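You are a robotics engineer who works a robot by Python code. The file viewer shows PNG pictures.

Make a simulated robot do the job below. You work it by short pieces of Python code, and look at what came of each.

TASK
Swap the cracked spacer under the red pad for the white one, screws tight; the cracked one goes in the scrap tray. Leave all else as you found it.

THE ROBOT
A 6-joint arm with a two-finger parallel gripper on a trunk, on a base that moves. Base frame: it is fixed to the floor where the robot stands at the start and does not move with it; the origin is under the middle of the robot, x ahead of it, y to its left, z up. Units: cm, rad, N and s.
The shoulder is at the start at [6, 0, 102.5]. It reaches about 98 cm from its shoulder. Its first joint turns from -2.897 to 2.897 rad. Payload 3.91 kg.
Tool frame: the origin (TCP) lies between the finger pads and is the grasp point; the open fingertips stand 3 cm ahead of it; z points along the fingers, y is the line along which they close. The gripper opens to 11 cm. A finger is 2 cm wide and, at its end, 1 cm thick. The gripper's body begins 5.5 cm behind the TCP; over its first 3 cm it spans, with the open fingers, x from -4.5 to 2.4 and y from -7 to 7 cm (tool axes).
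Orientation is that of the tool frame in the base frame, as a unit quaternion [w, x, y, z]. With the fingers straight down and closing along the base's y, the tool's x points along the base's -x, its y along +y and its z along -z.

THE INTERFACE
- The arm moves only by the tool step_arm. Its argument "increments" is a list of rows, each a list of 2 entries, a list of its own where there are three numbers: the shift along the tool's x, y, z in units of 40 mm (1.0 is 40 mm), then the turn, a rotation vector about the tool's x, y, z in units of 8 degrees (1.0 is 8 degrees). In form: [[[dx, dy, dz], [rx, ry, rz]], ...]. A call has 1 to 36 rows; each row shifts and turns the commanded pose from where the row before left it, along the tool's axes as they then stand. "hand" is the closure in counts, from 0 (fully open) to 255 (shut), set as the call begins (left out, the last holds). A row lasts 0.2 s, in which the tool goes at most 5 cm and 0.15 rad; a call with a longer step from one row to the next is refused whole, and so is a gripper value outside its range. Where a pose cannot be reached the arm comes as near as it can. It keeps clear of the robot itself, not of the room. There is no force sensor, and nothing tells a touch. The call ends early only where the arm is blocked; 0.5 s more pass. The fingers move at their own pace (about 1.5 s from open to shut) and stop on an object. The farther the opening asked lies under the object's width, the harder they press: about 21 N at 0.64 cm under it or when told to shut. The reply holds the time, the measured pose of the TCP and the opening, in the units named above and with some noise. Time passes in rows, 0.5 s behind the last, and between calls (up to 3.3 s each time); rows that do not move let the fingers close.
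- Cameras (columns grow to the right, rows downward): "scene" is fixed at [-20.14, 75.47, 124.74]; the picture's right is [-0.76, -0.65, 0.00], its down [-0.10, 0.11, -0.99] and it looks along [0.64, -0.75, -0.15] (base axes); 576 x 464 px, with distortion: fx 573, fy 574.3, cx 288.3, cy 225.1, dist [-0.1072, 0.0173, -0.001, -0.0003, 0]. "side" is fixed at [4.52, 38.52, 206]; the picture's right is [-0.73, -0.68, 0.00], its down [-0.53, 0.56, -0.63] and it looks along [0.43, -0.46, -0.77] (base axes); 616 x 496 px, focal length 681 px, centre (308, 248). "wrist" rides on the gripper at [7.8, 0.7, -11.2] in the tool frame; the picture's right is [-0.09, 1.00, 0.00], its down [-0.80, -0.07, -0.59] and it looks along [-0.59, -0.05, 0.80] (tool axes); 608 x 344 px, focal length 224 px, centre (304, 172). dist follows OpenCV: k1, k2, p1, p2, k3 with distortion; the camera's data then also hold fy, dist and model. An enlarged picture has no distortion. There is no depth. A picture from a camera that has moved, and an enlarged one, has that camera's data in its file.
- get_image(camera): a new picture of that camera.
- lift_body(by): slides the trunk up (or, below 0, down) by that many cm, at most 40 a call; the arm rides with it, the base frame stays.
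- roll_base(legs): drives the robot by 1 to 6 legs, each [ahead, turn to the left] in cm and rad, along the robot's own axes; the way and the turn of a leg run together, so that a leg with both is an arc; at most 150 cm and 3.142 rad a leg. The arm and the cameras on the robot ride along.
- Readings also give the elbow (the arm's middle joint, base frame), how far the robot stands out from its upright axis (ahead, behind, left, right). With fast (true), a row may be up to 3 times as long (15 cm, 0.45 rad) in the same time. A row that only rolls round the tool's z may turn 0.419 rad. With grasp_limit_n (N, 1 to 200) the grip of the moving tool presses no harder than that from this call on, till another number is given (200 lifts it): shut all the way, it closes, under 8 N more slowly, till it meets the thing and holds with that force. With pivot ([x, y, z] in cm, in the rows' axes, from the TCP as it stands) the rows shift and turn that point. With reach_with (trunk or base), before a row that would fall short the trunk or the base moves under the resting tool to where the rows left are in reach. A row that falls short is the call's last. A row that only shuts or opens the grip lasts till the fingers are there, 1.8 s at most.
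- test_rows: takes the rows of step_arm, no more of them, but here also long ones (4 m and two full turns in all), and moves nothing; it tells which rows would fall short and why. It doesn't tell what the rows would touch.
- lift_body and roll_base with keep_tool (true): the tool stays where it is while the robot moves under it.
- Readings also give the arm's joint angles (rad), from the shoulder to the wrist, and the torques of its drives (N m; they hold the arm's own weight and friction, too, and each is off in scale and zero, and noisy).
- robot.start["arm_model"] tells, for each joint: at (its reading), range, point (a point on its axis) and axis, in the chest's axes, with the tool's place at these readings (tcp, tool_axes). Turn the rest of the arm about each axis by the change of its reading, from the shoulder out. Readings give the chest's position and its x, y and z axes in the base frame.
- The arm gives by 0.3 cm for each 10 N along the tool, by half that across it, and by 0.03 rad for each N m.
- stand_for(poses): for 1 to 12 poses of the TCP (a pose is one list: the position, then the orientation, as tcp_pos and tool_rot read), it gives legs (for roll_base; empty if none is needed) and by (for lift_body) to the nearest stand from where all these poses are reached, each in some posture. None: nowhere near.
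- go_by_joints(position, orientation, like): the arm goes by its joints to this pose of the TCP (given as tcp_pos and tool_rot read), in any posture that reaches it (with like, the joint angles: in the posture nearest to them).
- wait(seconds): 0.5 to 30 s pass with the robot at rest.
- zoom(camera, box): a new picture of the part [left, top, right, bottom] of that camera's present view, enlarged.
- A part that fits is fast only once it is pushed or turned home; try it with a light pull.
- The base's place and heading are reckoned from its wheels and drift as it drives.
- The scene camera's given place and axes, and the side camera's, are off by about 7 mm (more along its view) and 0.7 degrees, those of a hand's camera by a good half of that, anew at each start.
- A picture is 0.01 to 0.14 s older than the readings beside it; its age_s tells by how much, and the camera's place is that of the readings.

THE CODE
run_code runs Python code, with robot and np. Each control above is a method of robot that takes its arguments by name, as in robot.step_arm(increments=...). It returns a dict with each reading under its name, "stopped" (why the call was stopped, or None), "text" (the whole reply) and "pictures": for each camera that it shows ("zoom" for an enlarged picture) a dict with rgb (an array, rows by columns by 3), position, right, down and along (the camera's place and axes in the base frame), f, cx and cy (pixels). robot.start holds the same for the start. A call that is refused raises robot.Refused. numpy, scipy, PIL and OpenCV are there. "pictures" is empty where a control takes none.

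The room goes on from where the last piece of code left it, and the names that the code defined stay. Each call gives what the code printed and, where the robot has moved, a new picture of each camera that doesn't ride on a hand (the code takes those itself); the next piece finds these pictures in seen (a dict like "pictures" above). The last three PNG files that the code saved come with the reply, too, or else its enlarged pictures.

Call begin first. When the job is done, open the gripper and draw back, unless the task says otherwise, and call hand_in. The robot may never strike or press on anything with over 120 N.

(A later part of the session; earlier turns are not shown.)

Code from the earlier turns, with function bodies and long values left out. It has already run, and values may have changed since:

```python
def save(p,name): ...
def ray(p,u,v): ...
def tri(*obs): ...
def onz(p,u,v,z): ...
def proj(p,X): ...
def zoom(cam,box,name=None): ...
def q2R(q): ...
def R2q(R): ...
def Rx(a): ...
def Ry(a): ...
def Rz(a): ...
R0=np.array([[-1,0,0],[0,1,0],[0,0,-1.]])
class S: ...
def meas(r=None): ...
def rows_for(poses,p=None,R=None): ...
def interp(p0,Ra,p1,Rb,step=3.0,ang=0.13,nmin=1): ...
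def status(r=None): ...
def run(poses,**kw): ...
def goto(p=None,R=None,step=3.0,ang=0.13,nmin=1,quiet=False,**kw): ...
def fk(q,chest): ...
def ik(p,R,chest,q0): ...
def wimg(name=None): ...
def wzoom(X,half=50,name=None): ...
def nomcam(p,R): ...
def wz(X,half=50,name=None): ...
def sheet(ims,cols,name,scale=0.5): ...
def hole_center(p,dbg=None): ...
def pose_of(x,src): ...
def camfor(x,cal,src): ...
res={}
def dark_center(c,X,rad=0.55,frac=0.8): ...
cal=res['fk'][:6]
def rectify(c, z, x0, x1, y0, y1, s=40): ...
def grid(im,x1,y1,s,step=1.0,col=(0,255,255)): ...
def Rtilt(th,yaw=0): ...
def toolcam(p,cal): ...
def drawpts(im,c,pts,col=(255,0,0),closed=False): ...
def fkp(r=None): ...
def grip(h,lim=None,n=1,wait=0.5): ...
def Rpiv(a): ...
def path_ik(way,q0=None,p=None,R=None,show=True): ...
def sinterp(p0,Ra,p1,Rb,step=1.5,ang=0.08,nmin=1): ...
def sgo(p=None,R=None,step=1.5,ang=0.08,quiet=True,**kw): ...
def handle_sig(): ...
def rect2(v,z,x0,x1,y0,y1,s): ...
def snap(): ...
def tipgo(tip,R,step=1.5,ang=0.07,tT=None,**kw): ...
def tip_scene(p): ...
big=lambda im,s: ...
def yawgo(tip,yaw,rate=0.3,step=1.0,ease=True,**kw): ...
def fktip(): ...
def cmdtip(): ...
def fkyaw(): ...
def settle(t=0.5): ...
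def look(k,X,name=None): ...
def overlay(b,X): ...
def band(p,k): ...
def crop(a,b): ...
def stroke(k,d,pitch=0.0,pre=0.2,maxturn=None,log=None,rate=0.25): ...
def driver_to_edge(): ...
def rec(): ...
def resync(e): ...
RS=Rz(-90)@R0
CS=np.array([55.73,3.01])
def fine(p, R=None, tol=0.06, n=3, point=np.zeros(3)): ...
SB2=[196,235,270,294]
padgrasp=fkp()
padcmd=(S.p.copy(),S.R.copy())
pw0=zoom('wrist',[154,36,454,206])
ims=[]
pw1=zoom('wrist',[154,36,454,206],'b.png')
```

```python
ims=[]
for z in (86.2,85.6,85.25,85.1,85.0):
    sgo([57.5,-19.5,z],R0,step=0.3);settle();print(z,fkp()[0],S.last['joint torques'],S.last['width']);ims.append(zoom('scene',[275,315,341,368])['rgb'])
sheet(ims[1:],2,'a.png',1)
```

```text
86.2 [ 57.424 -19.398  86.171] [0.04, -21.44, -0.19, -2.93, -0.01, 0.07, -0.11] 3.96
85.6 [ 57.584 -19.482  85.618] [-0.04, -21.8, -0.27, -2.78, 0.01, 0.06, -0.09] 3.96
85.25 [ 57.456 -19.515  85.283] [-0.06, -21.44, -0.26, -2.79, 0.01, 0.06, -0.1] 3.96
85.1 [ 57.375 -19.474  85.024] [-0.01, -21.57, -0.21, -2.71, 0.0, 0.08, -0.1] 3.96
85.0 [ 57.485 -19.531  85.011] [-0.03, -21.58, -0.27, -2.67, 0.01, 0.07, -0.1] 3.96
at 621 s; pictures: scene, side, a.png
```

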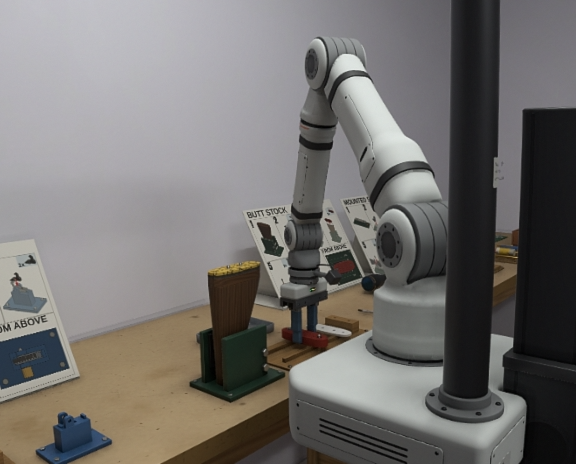

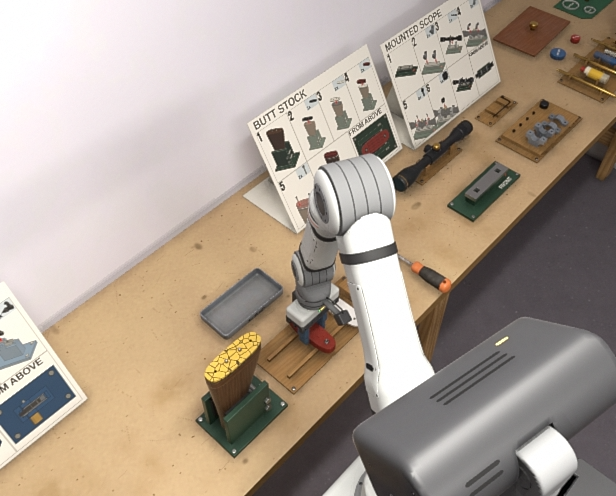

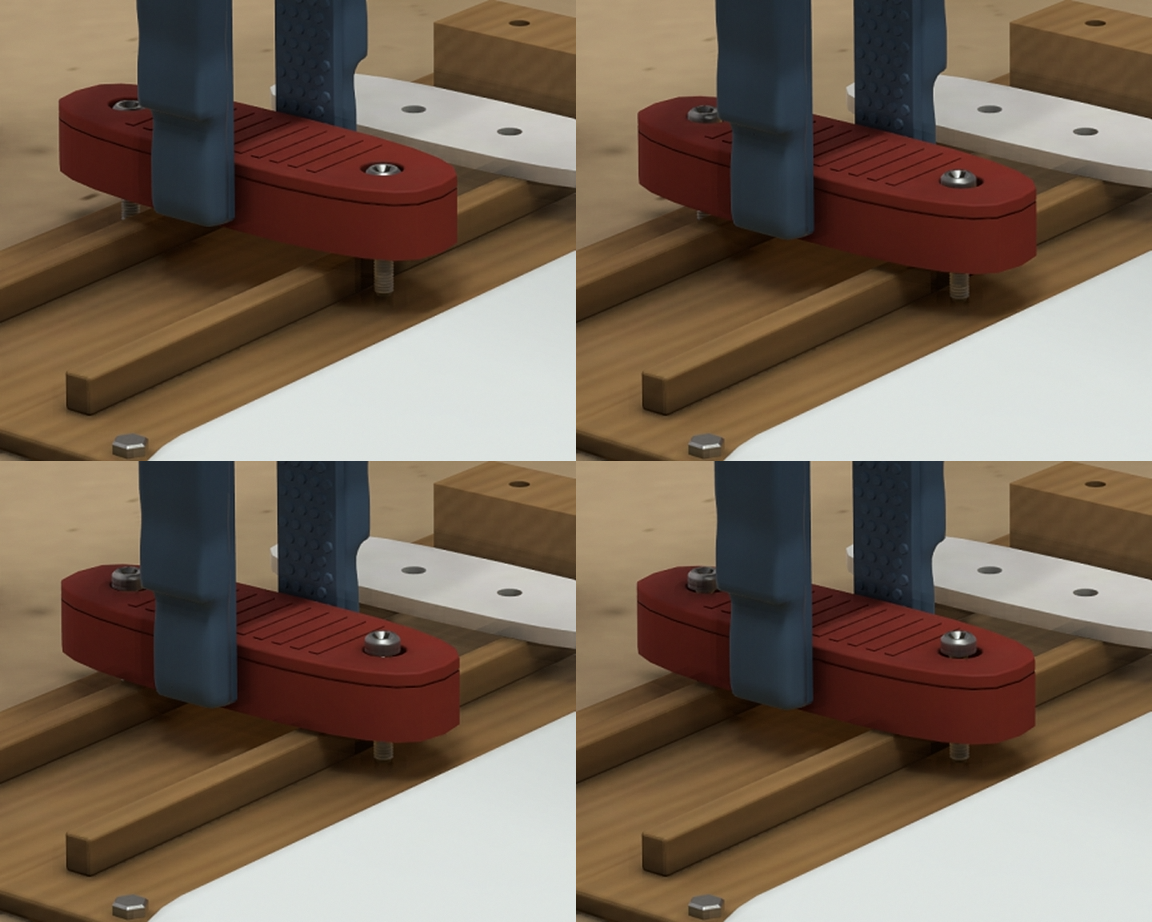

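```python
for z in (84.92,84.84,84.76):
    sgo([57.5,-19.5,z],R0,step=0.3);settle();print(z,fkp()[0],S.last['joint torques'])
    if S.last['joint torques'][1]>-20.8: break
padplace=fkp();padplace_cmd=S.p.copy()
i0=zoom('scene',[275,315,341,368])['rgb']
grip(150);grip(115)
i1=zoom('scene',[275,315,341,368])['rgb']
pw2=zoom('wrist',[154,36,454,206],'b.png')
sgo([57.5,-19.5,92],R0,step=1)
sheet([i0,i1],2,'a.png',1)
sgo([57.5,-16,110],RS,step=2.5,ang=0.12)
sgo([55.73,2,108],RS,step=2.5);settle();errs=[];rec()
yv=wz([55.73,3,102.6],150,'c.png')
```

```text
84.92 [ 57.509 -19.462  84.924] [-0.04, -20.95, -0.27, -2.75, 0.03, 0.03, -0.13]
84.84 [ 57.497 -19.485  84.924] [0.05, -19.84, -0.25, -2.56, 0.03, -0.05, -0.13]
width 4.54 tq [0.0, -21.4, -0.27, -2.56, 0.0, 0.07, -0.1]
width 6.05 tq [-0.04, -21.07, -0.27, -2.63, 0.01, 0.06, -0.1]
[ 0.024 -0.027  0.079  0.004 -0.091  0.332]
at 634 s; pictures: scene, side, b.png, a.png, c.png
```

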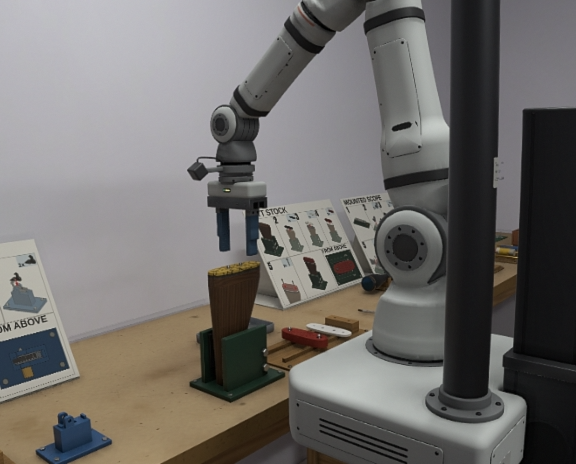

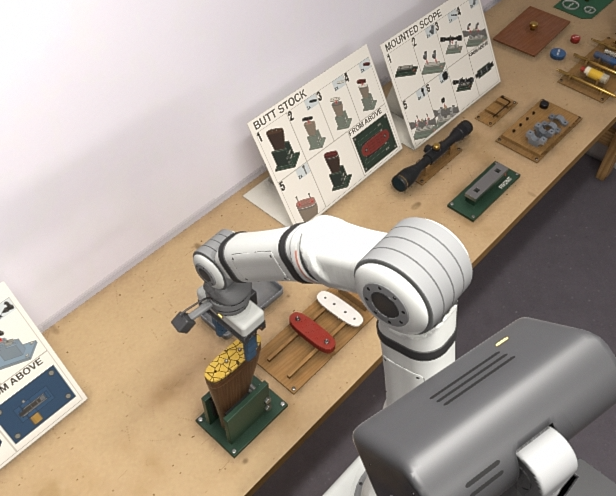

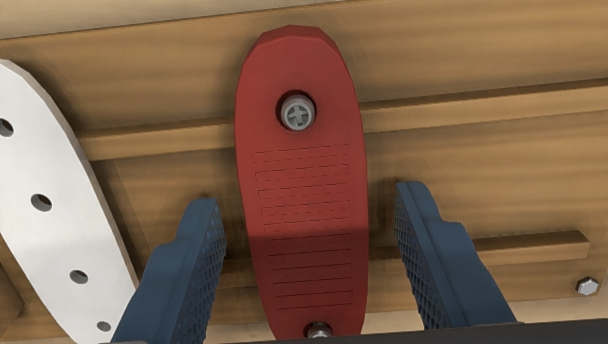

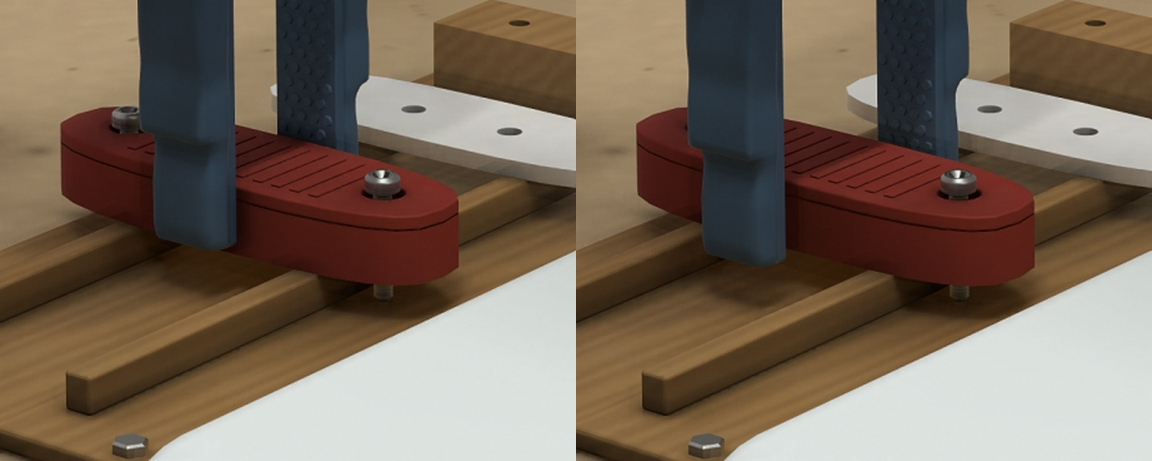

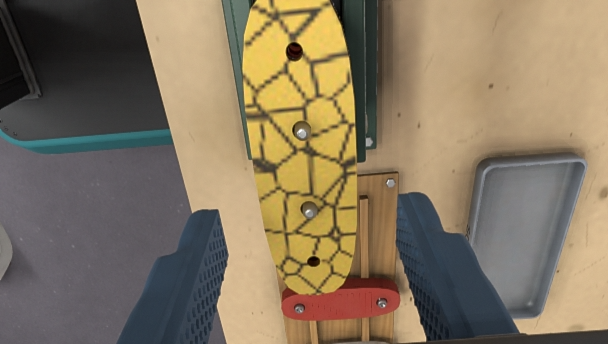

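```python
sgo([*CS,106.5],RS,step=1)
sgo([*CS,105.3],RS,step=0.5);settle()
print(fine([*CS,105.3],tol=0.05))
grip(154)
zoom('scene',[224,255,260,284],'a.png');print(fkp()[0])
yw0=zoom('wrist',[154,36,454,206],'b.png')
```

```text
[ 55.704   3.039 105.277]
width 4.38 tq [0.02, -12.67, -0.27, -4.85, 0.01, 0.03, -0.09]
[ 55.694   3.038 105.204]
at 639 s; pictures: scene, side, a.png, b.png
```

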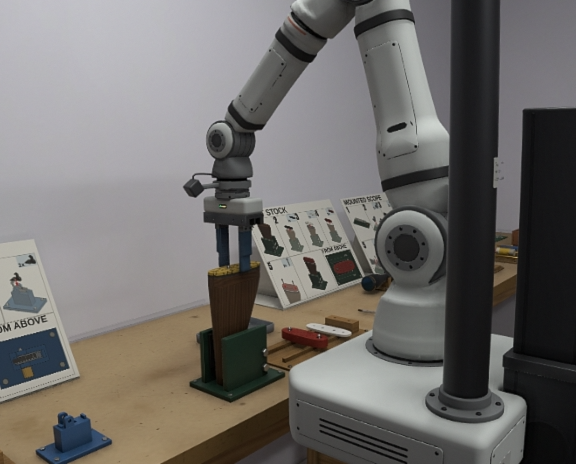

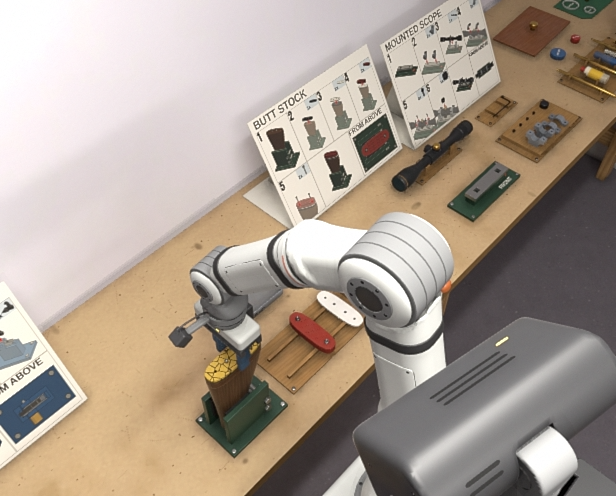

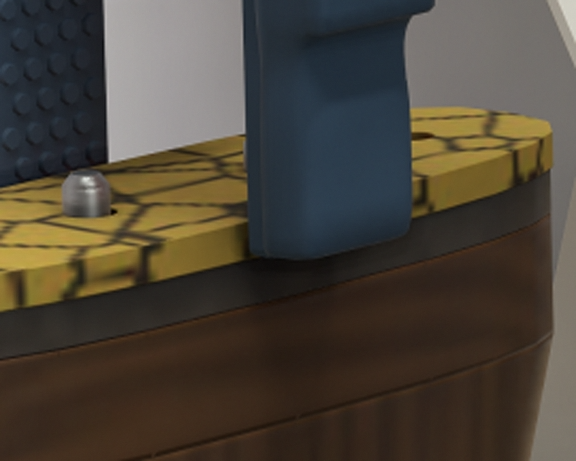

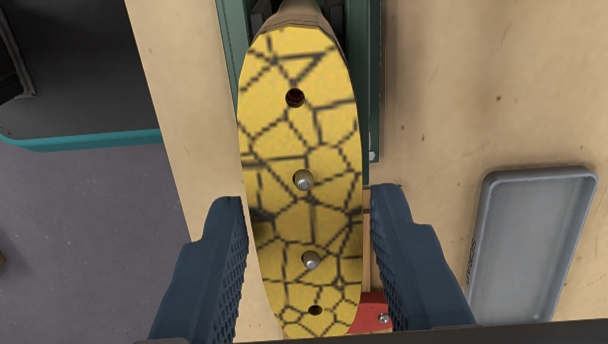

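```python
grip(255)
ygrasp=fkp();ycmd=S.p.copy();print(ygrasp[0])
yw0=zoom('wrist',[154,36,454,206],'b.png')
ims=[zoom('scene',SB2)['rgb']]
for dz in (0.3,0.7,1.6):
    sgo(ycmd+[0,0,dz],step=0.2);settle();print(fkp()[0],S.last['joint torques'],S.last['width']);ims.append(zoom('scene',SB2)['rgb'])
sheet(ims,2,'a.png',1)
```

```text
width 3.88 tq [0.08, -12.43, -0.27, -4.85, 0.03, 0.02, -0.11]
[ 55.694   3.038 105.204]
[ 55.762   3.044 105.567] [0.0, -12.37, -0.24, -5.06, 0.03, -0.09, -0.11] 3.88
[ 55.687   3.038 105.948] [-0.06, -12.38, -0.28, -5.0, 0.01, 0.0, -0.11] 3.88
[ 55.734   3.042 106.814] [-0.08, -12.56, -0.16, -5.28, 0.02, 0.11, -0.1] 3.88
at 646 s; pictures: scene, side, b.png, a.png
```

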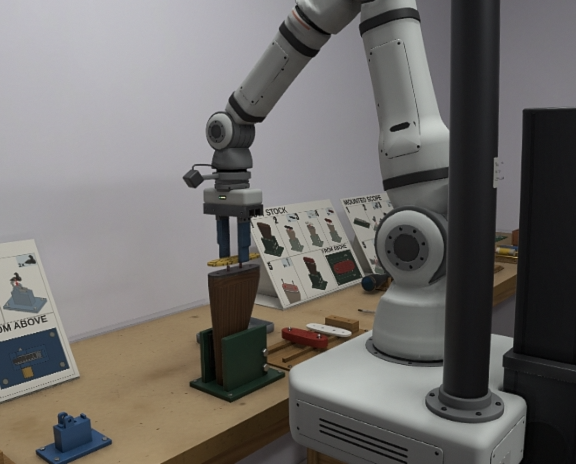

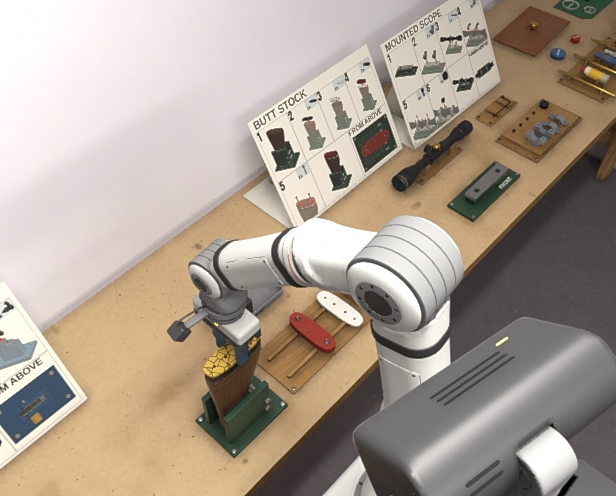

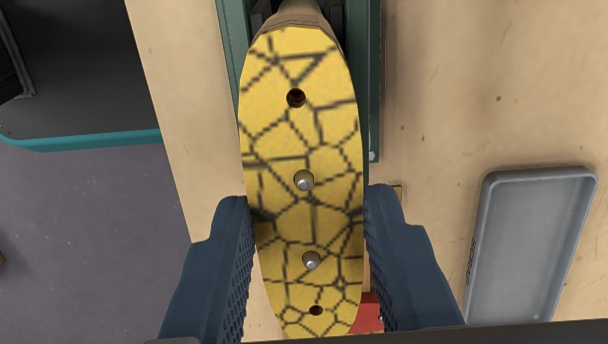

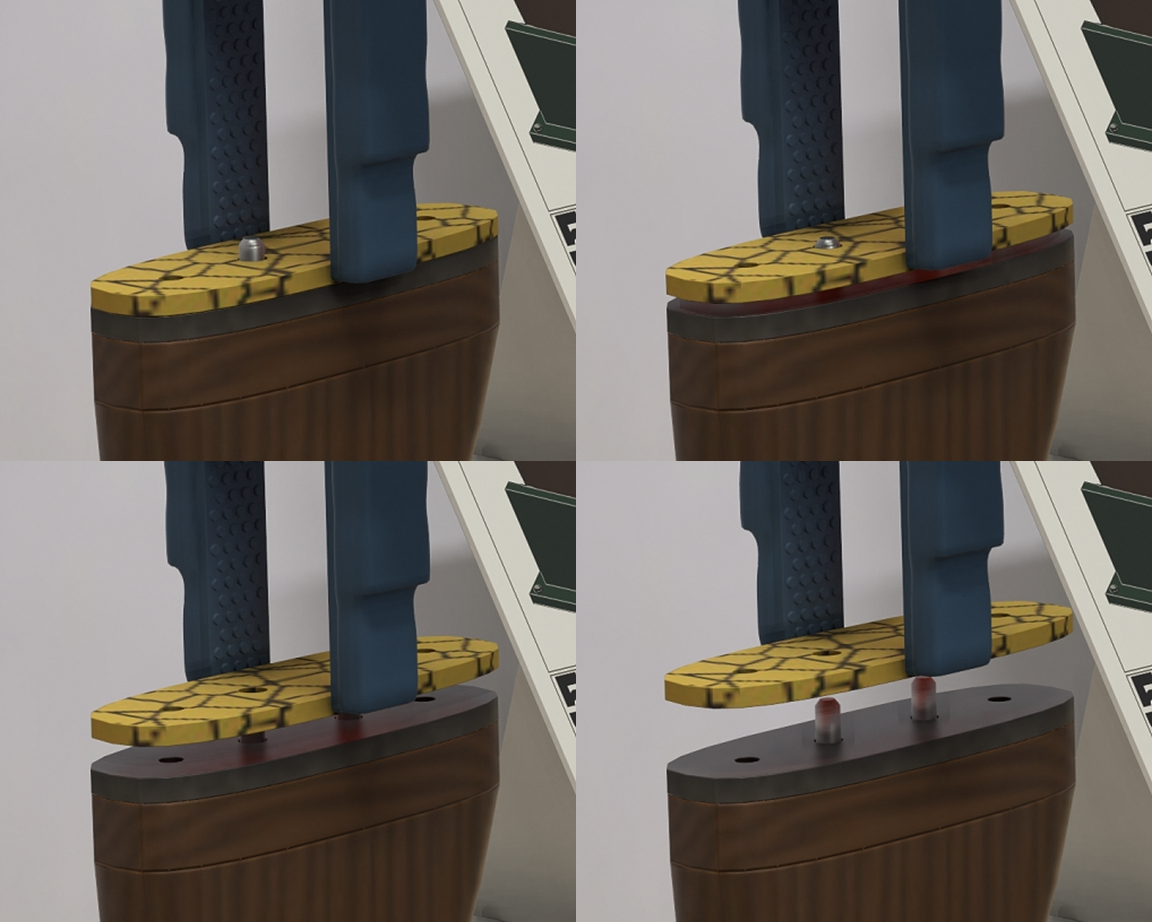

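```python
sgo([*CS,110],RS,step=1)
sgo([66,-10,108],RS,step=1.5)
sgo([75.7,-15.7,92],RS,step=1.5);settle();errs=[];rec();print(S.last['width'])
tv=wz([75.7,-15.7,81],200,'a.png')
c=camfor(tv,cal,'fk');c2=camfor(yv,cal,'fk')
sheet([grid(rectify(c,81.8,70,82,-27,-5,40),82,-5,40),grid(rectify(c2,81.8,70,82,-27,-5,40),82,-5,40)],1,'b.png',1)
```

```text
[-0.096  0.071 -0.088  0.037  0.133  0.389]
3.88
at 655 s; pictures: scene, side, a.png, b.png
```

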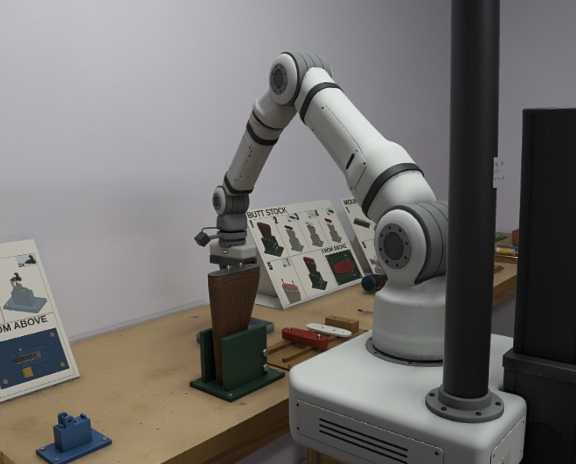

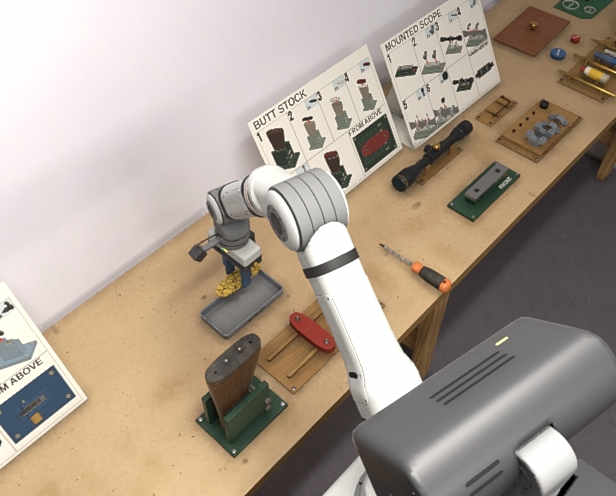

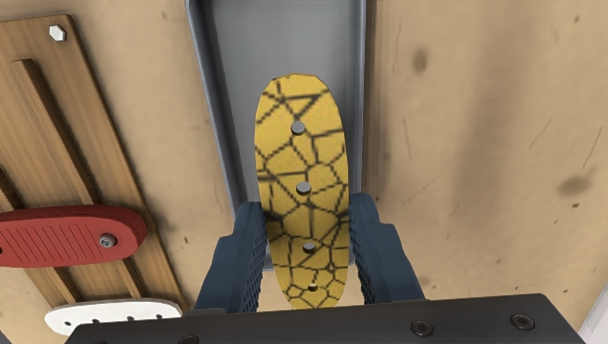

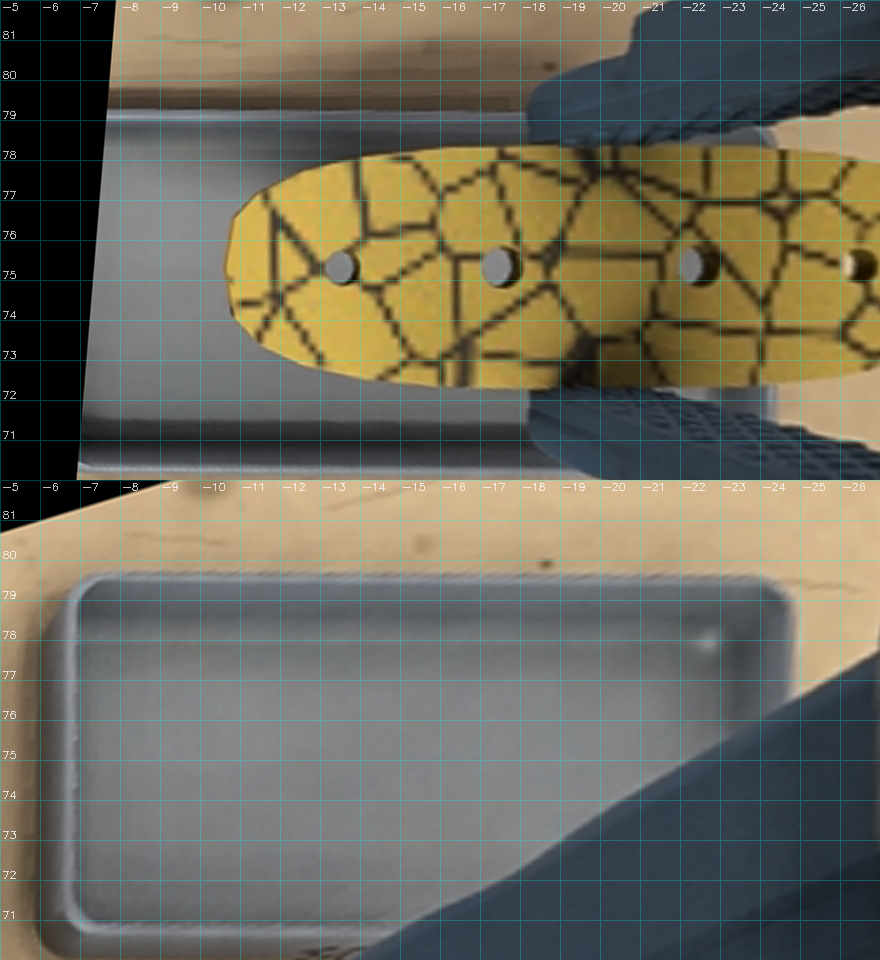

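```python
resync(np.array([0,0,0,0,0,0.25]))
sgo([74.75,-15.3,86.5],RS,step=1.2)
sgo([74.75,-15.3,84.2],RS,step=0.6);settle();t0=S.last['joint torques'];print(t0)
for z in (83.8,83.6,83.5,83.4,83.3,83.2):
    sgo([74.75,-15.3,z],RS,step=0.3);settle();print(z,fkp()[0],S.last['joint torques'])
    if S.last['joint torques'][1]>t0[1]+1.0: break
zoom('wrist',[154,16,454,206],'a.png')
```

```text
[-0.03, -26.97, -0.31, -4.21, 0.01, 0.04, -0.09]
83.8 [ 74.706 -15.14   83.761] [0.02, -27.09, -0.28, -4.17, 0.02, 0.03, -0.1]
83.6 [ 74.756 -15.154  83.578] [-0.02, -26.74, -0.16, -4.15, 0.02, 0.05, -0.09]
83.5 [ 74.77  -15.157  83.521] [-0.2, -25.34, -0.24, -3.93, -0.02, -0.11, -0.07]
at 662 s; pictures: scene, side, a.png
```

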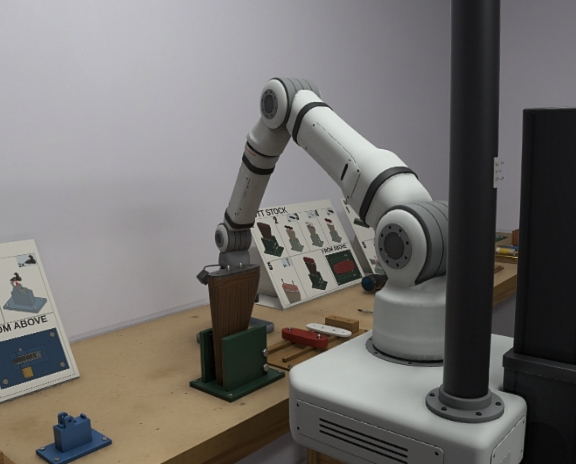

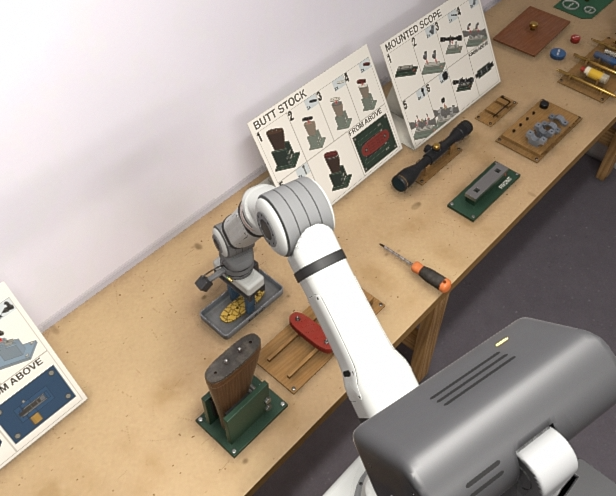

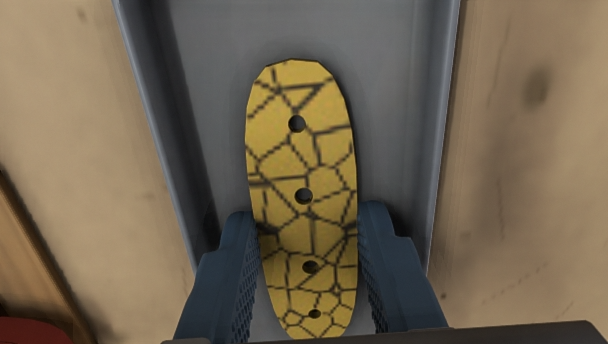

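```python
grip(148)
sgo([74.75,-15.3,92],RS,step=1.2)
zoom('side',[190,255,300,344],'b.png')
RW=Rz(1.0)@R0
sgo([62,-26,94],RW,step=2.5,ang=0.12,hand=146)
sgo([57.62,-28.5,87.5],RW,step=1.5);settle();errs=[];rec();print(S.last['width'])
wv=wz([56.5,-28.5,82.2],150,'a.png')
c=camfor(wv,cal,'fk')
def holes(c,z,guess,rad=0.55,frac=0.8):
    out=[]
    for X in guess:
        h=dark_center(c,np.array([X[0],X[1],z]),rad,frac)
        out.append(None if h is None else onz(c,*h,z))
    return out
WH=res['fk'][12:24].reshape(4,3)
print(holes(c,82.16,WH))
```

```text
width 4.6 tq [-0.05, -26.67, -0.32, -4.14, 0.01, 0.03, -0.1]
[-0.041  0.132 -0.147  0.158 -0.088 -0.156]
4.67
[array([ 53.461, -28.57 ,  82.16 ]), array([ 56.068, -28.519,  82.16 ]), array([ 59.279, -28.462,  82.16 ]), array([ 61.887, -28.416,  82.16 ])]
at 672 s; pictures: scene, side, b.png, a.png
```

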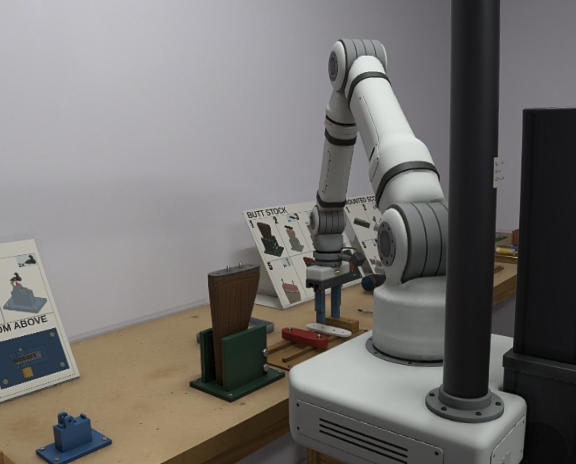

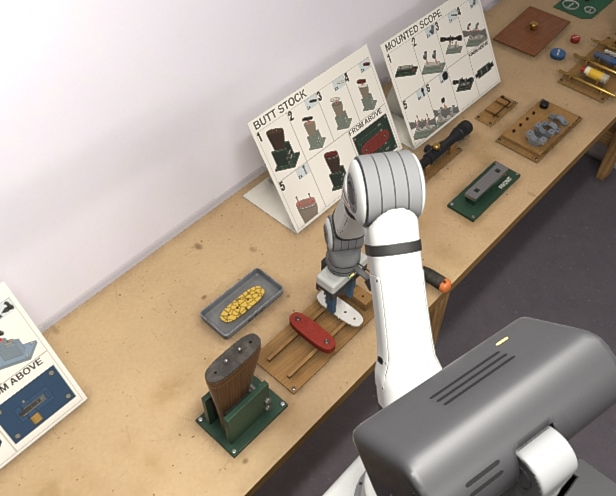

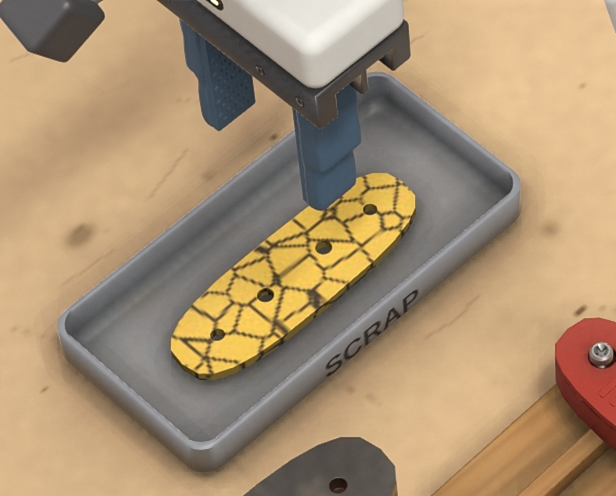

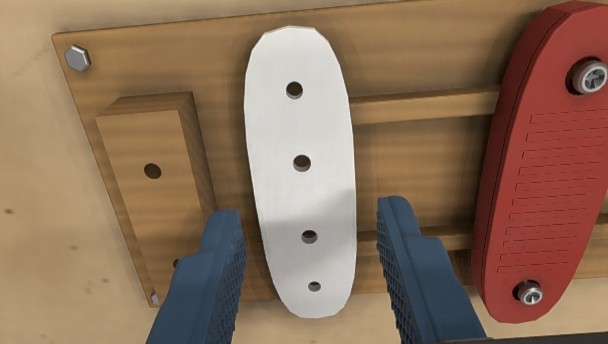

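```python
sgo([57.67,-28.55,85.8],RW,step=0.8);settle();print(fine([57.67,-28.49,85.7],tol=0.07))
sgo(S.p+[0,0,-0.93],RW,step=0.3);settle();print(fine([57.67,-28.49,84.76],tol=0.06),S.last['joint torques'])
grip(157)
i0=zoom('scene',[305,312,357,354])['rgb']
grip(255);print(fkp()[0])
i1=zoom('scene',[305,312,357,354])['rgb']
wcmd=S.p.copy()
sgo(wcmd+[0,0,1.2],step=0.3);settle()
i2=zoom('scene',[305,308,357,350])['rgb']
ww0=zoom('wrist',[154,36,454,206],'b.png')
sheet([i0,i1,i2],3,'a.png',0.7)
```

```text
[ 57.709 -28.468  85.722]
[ 57.641 -28.541  84.796] [-0.05, -22.89, -0.25, -3.24, 0.0, 0.05, -0.09]
width 4.27 tq [-0.04, -23.05, -0.25, -3.18, 0.01, 0.05, -0.11]
width 3.88 tq [0.03, -22.73, -0.31, -3.13, 0.03, 0.03, -0.12]
[ 57.763 -28.512  84.785]
at 685 s; pictures: scene, side, b.png, a.png
```

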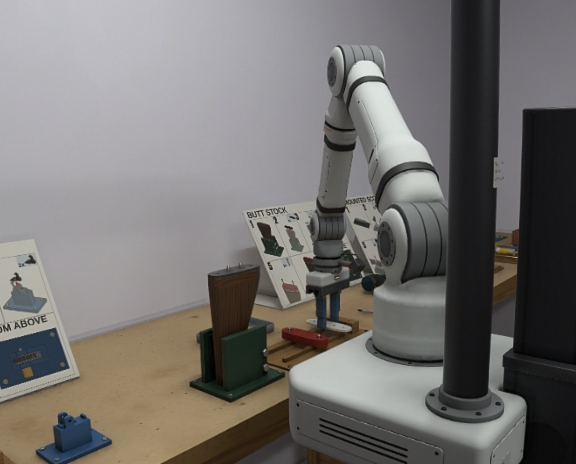

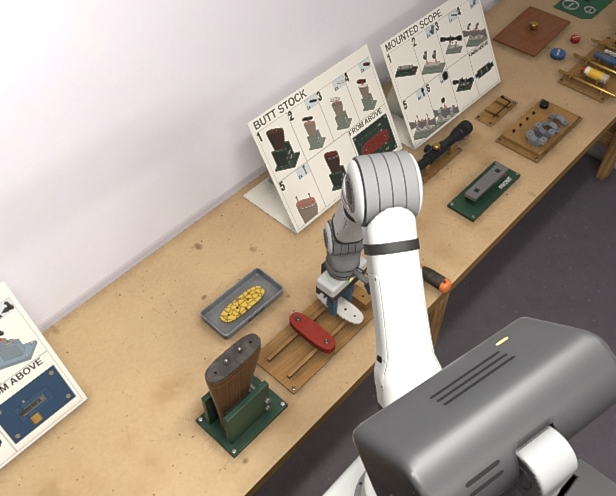

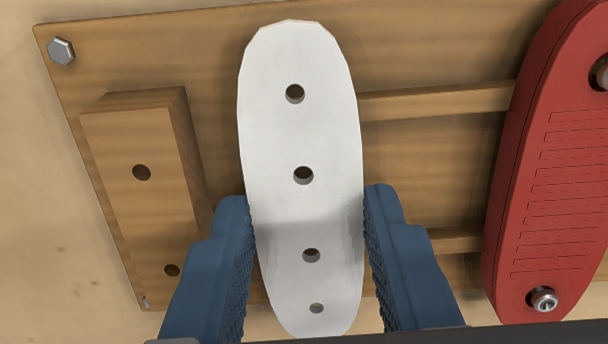

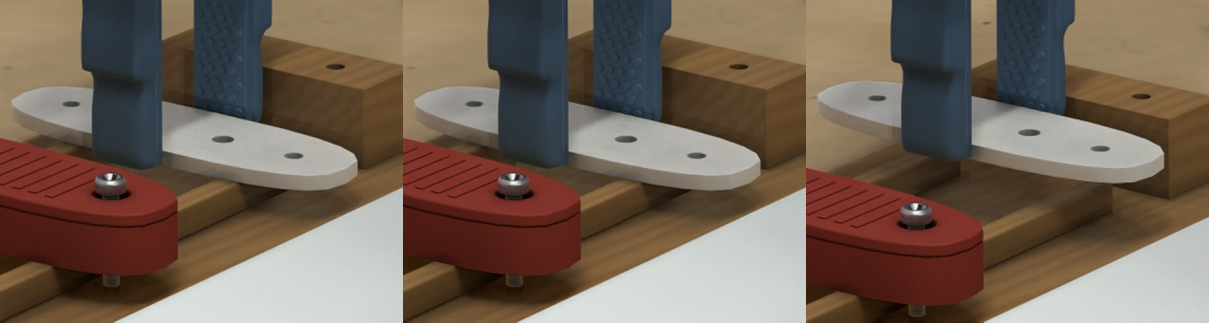

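```python
ct=toolcam(ww0,cal)
WT=np.array(holes(ct,2.62,[(4.3,0),(1.7,0),(-1.5,0),(-4.1,0)],rad=0.5));print(WT)
cy_=toolcam(yw0,cal)
YT=np.array([onz(cy_,295.5,98,2.62),onz(cy_,316,310.5,2.62)]);print(YT, [ygrasp[0]+ygrasp[1]@y for y in YT])
# pins from the earlier view
c2=camfor(yv,cal,'fk');print('pins',onz(c2,302,133,103.2),onz(c2,310,212.5,103.2),'holes',onz(c2,294.5,51,102.62),onz(c2,313.5,261.5,102.62))
sgo([57.67,-28.5,92],RW,step=1.5)
sgo([57,-18,109],RS,step=1.8,ang=0.1)
wc=WT.mean(0);wyaw=np.degrees(np.arctan2(*(WT[0]-WT[3])[[1,0]]));print(wc,wyaw)
RT=Rz(-90+wyaw+0.2)@R0
sgo(np.array([*CS,106.5])-RT@wc,RT,step=1.5)
sgo(np.array([*CS,104.1])-RT@wc,RT,step=0.8);settle()
print(fine([*CS,104.1],point=wc,tol=0.05));p,R=fkp();print([p+R@w for w in WT])
zoom('scene',SB2,'a.png');zoom('wrist',[234,50,374,200],'b.png');zoom('side',[196,322,270,382],'c.png')
```

```text
[[ 4.265 -0.039  2.62 ]
 [ 1.663 -0.028  2.62 ]
 [-1.546 -0.025  2.62 ]
 [-4.164 -0.013  2.62 ]]
[[ 4.15  -0.037  2.62 ]
 [-4.283 -0.044  2.62 ]] [array([ 55.633,   7.187, 102.583]), array([ 55.667,  -1.245, 102.584])]
pins [ 55.712   4.662 103.2  ] [ 55.75    1.493 103.2  ] holes [ 55.69    7.203 102.62 ] [ 55.703  -1.241 102.62 ]
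[ 0.054 -0.026  2.62 ] -0.176331129982581
[ 55.811   3.003 104.083]
[array([ 55.805,   7.214, 104.099]), array([ 55.812,   4.611, 104.089]), array([ 55.81 ,   1.403, 104.077]), array([ 55.817,  -1.216, 104.068])]
at 699 s; pictures: scene, side, a.png, b.png, c.png
```

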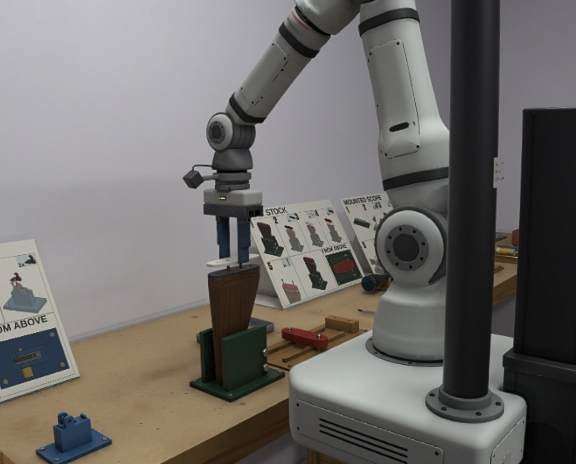

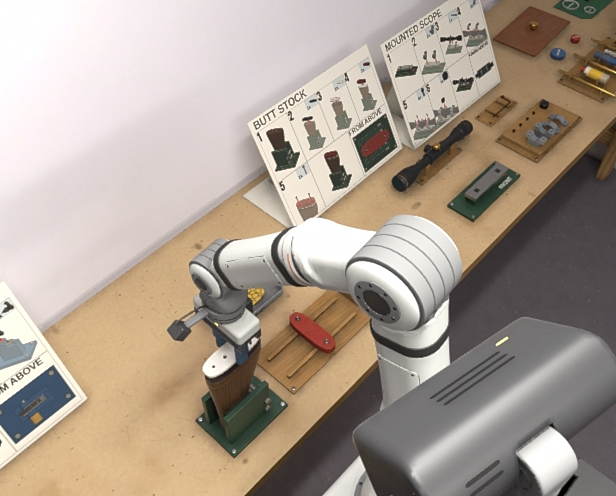

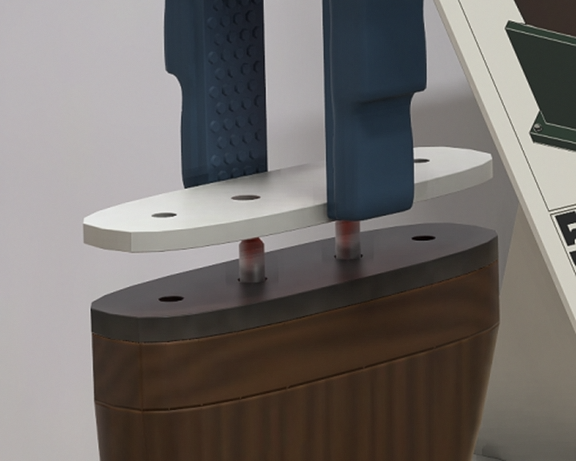

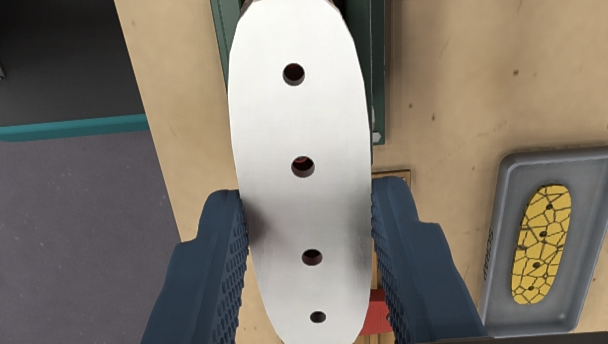

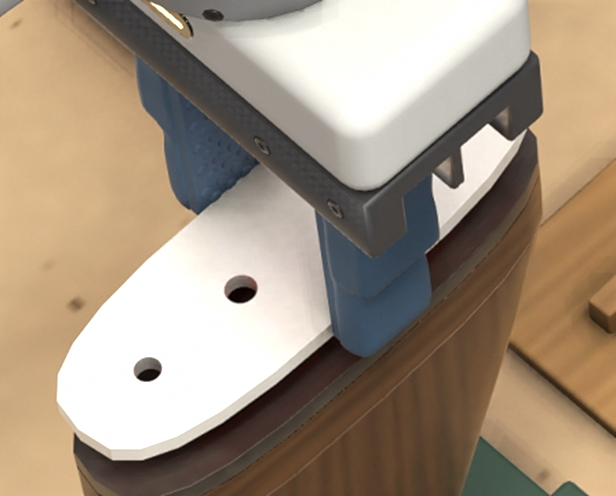

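```python
tgt=np.array([55.69,2.99])
goto(S.p+[-0.1,-0.01,-0.2],quiet=True);settle();p,R=fkp();print(p+R@wc)
ims=[zoom('scene',SB2)['rgb']];t0=S.last['joint torques'];print(t0)
for z in (103.7,103.5,103.3,103.0):
    p,R=fkp();e=tgt-(p+R@wc)[:2];d=np.r_[0.4*e,z-(S.p+S.R@wc)[2]]
    goto(S.p+d,quiet=True,nmin=2);settle();p,R=fkp();tq=S.last['joint torques'];print(z,p+R@wc,tq,S.last['width']);ims.append(zoom('scene',SB2)['rgb'])
    if tq[1]>t0[1]+1.3: print('contact');break
sheet(ims[-4:],2,'a.png',1);zoom('wrist',[234,50,374,200],'b.png')
```

```text
[ 55.697   2.994 103.937]
[0.0, -12.33, -0.17, -5.2, 0.01, 0.02, -0.09]
103.7 [ 55.73    2.996 103.834] [-0.02, -12.6, -0.33, -5.14, 0.0, 0.03, -0.1] 3.88
103.5 [ 55.779   2.999 103.665] [-0.02, -12.52, -0.27, -5.11, 0.02, 0.03, -0.1] 3.88
103.3 [ 55.681   2.991 103.373] [0.04, -12.46, -0.17, -5.02, 0.03, 0.05, -0.11] 3.88
103.0 [ 55.652   3.062 103.148] [-0.21, -12.25, -0.21, -4.39, 0.12, 0.46, -0.08] 3.88
at 704 s; pictures: scene, side, a.png, b.png
```

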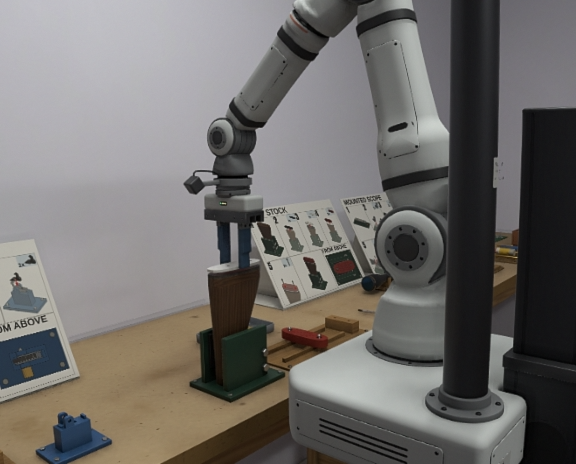

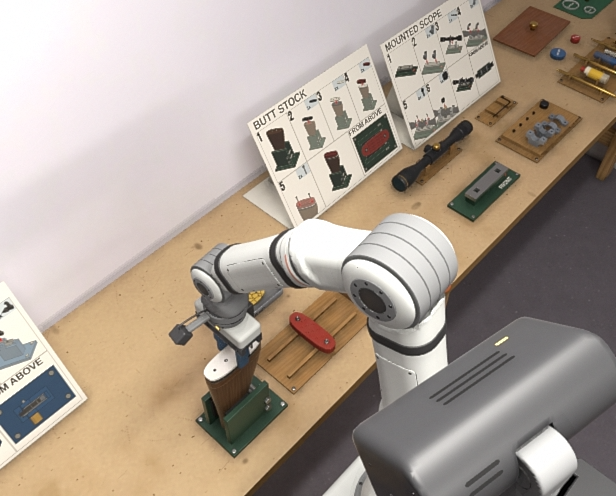

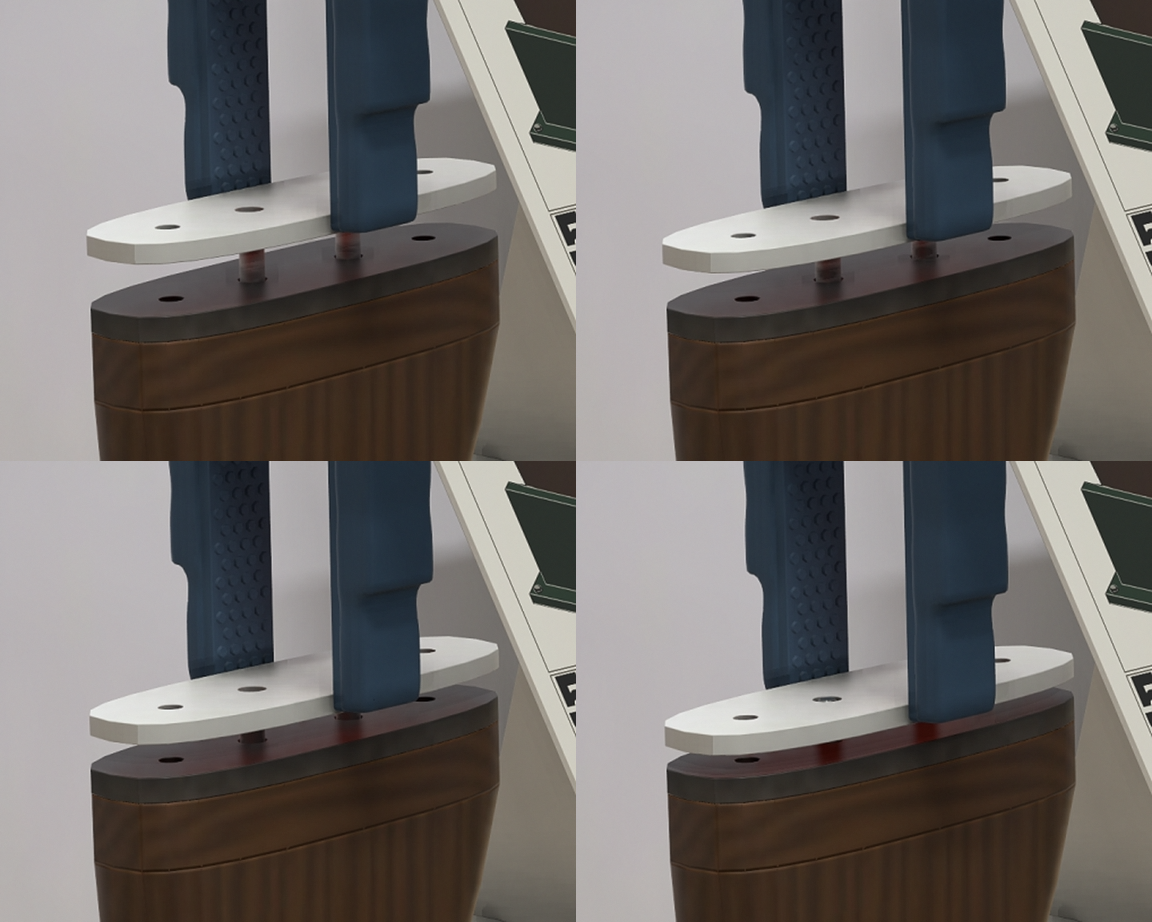

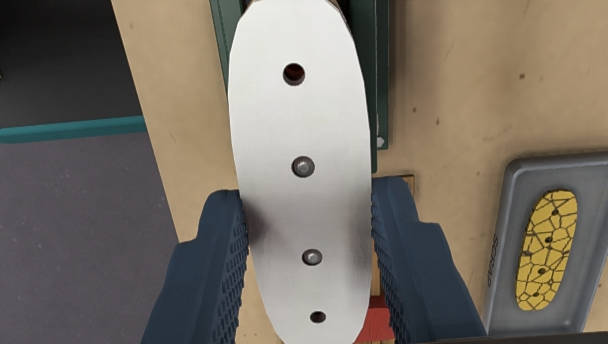

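```python
goto(S.p+[0.06,0,0],quiet=True)
for z in (102.8,102.65,102.55,102.45,102.38):
    goto(S.p+[0,0,z-(S.p+S.R@wc)[2]],quiet=True,nmin=2);settle();p,R=fkp();tq=S.last['joint torques'];print(z,p+R@wc,tq,S.last['width'])
    if tq[1]>t0[1]+1.2: print('contact');break
i0=zoom('scene',SB2)['rgb']
grip(148)
sgo(S.p+[0,0,3.5],step=0.8);settle()
i1=zoom('scene',SB2)['rgb'];sheet([i0,i1],2,'a.png',1)
wv2=wz([55.7,3,102.6],150,'b.png');c=camfor(wv2,cal,'fk')
HH=holes(c,102.62,[(55.7,7.2),(55.7,-1.2)],rad=0.5);print(HH)
```

```text
102.8 [ 55.656   3.02  102.87 ] [-0.04, -12.77, -0.16, -5.04, 0.0, 0.03, -0.09] 3.88
102.65 [ 55.655   3.02  102.731] [0.0, -13.05, -0.27, -4.98, 0.03, 0.02, -0.1] 3.88
102.55 [ 55.753   2.953 102.731] [-0.01, -12.73, -0.22, -4.94, 0.02, 0.0, -0.11] 3.88
102.45 [ 55.734   2.993 102.658] [-0.07, -12.62, -0.2, -4.89, 0.04, -0.01, -0.12] 3.88
102.38 [ 55.709   2.991 102.601] [0.01, -11.63, -0.28, -4.37, 0.02, -0.02, -0.1] 3.88
width 4.56 tq [-0.01, -12.95, -0.28, -4.86, 0.02, 0.03, -0.1]
[array([ 55.728,   7.166, 102.62 ]), array([ 55.703,  -1.256, 102.62 ])]
at 714 s; pictures: scene, side, a.png, b.png
```

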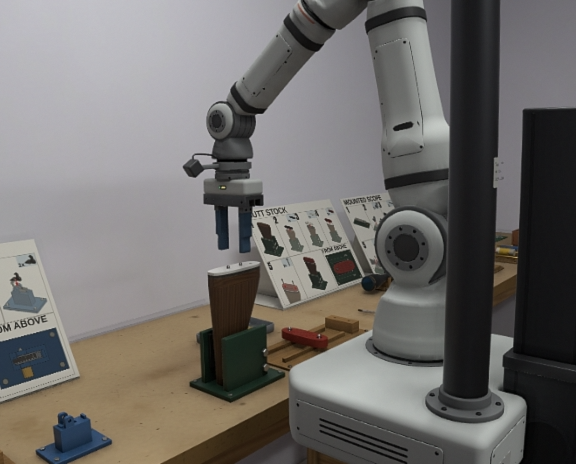

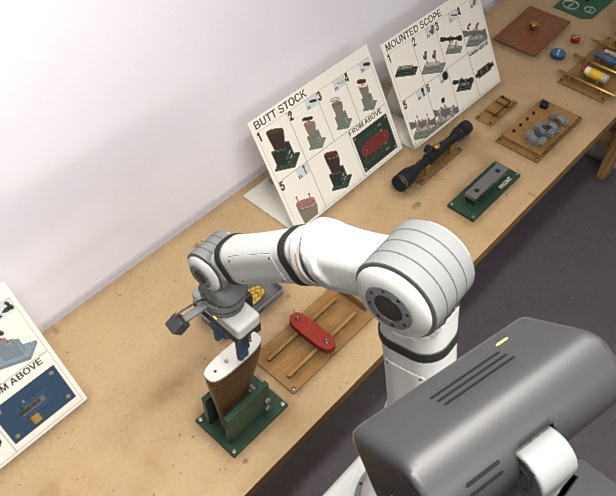

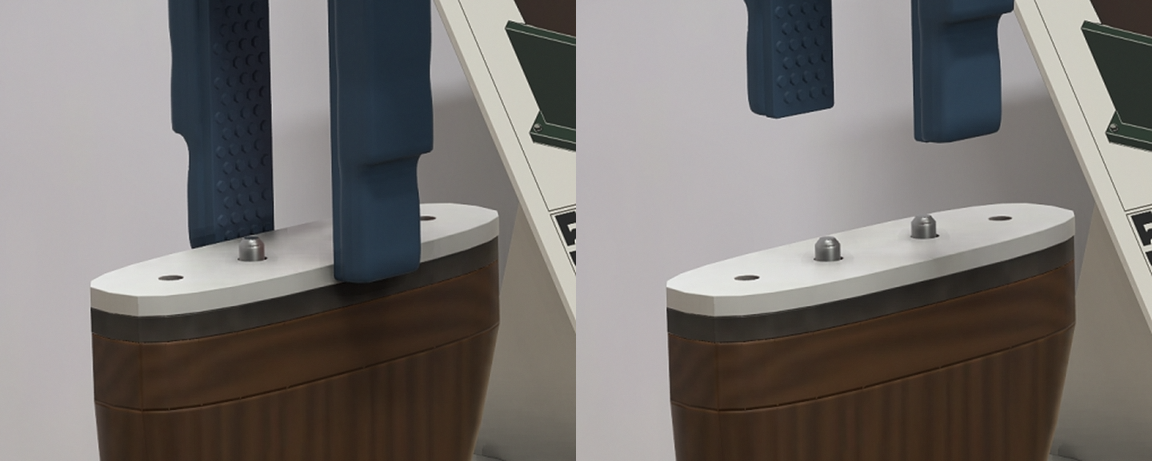

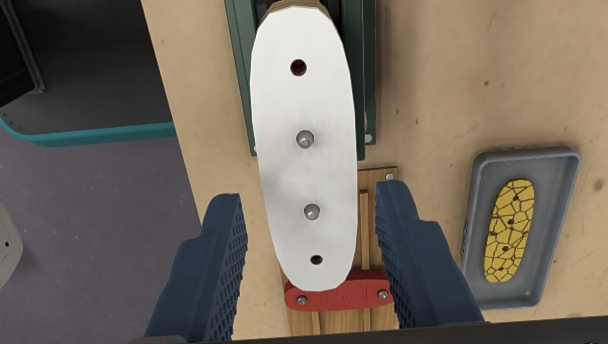

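```python
sgo([*CS,111],RS,step=1.5,hand=120)
sgo([57.5,-17,110],RS,step=2.5)
sgo([57.5,-19.5,92],R0,step=2.5,ang=0.12)
sgo([57.5,-19.5,86],R0,step=1.2)
sgo([57.5,-19.5,84.95],R0,step=0.4);settle();errs=[];rec()
print(fine(padplace[0],tol=0.06))
grip(152);grip(255)
pcmd=S.p.copy()
sgo(pcmd+[0,0,3],step=0.4);settle()
pw3=zoom('wrist',[154,36,454,206])
sheet([pw1['rgb'],pw3['rgb']],2,'a.png',1)
zoom('scene',[275,305,341,358],'b.png')
```

```text
[-0.087  0.218 -0.033  0.148 -0.178 -0.31 ]
[ 57.554 -19.45   84.894]
width 4.48 tq [-0.01, -21.03, -0.28, -2.6, 0.0, 0.03, -0.1]
width 3.96 tq [0.0, -21.59, -0.31, -2.63, 0.0, 0.05, -0.09]
at 734 s; pictures: scene, side, a.png, b.png
```

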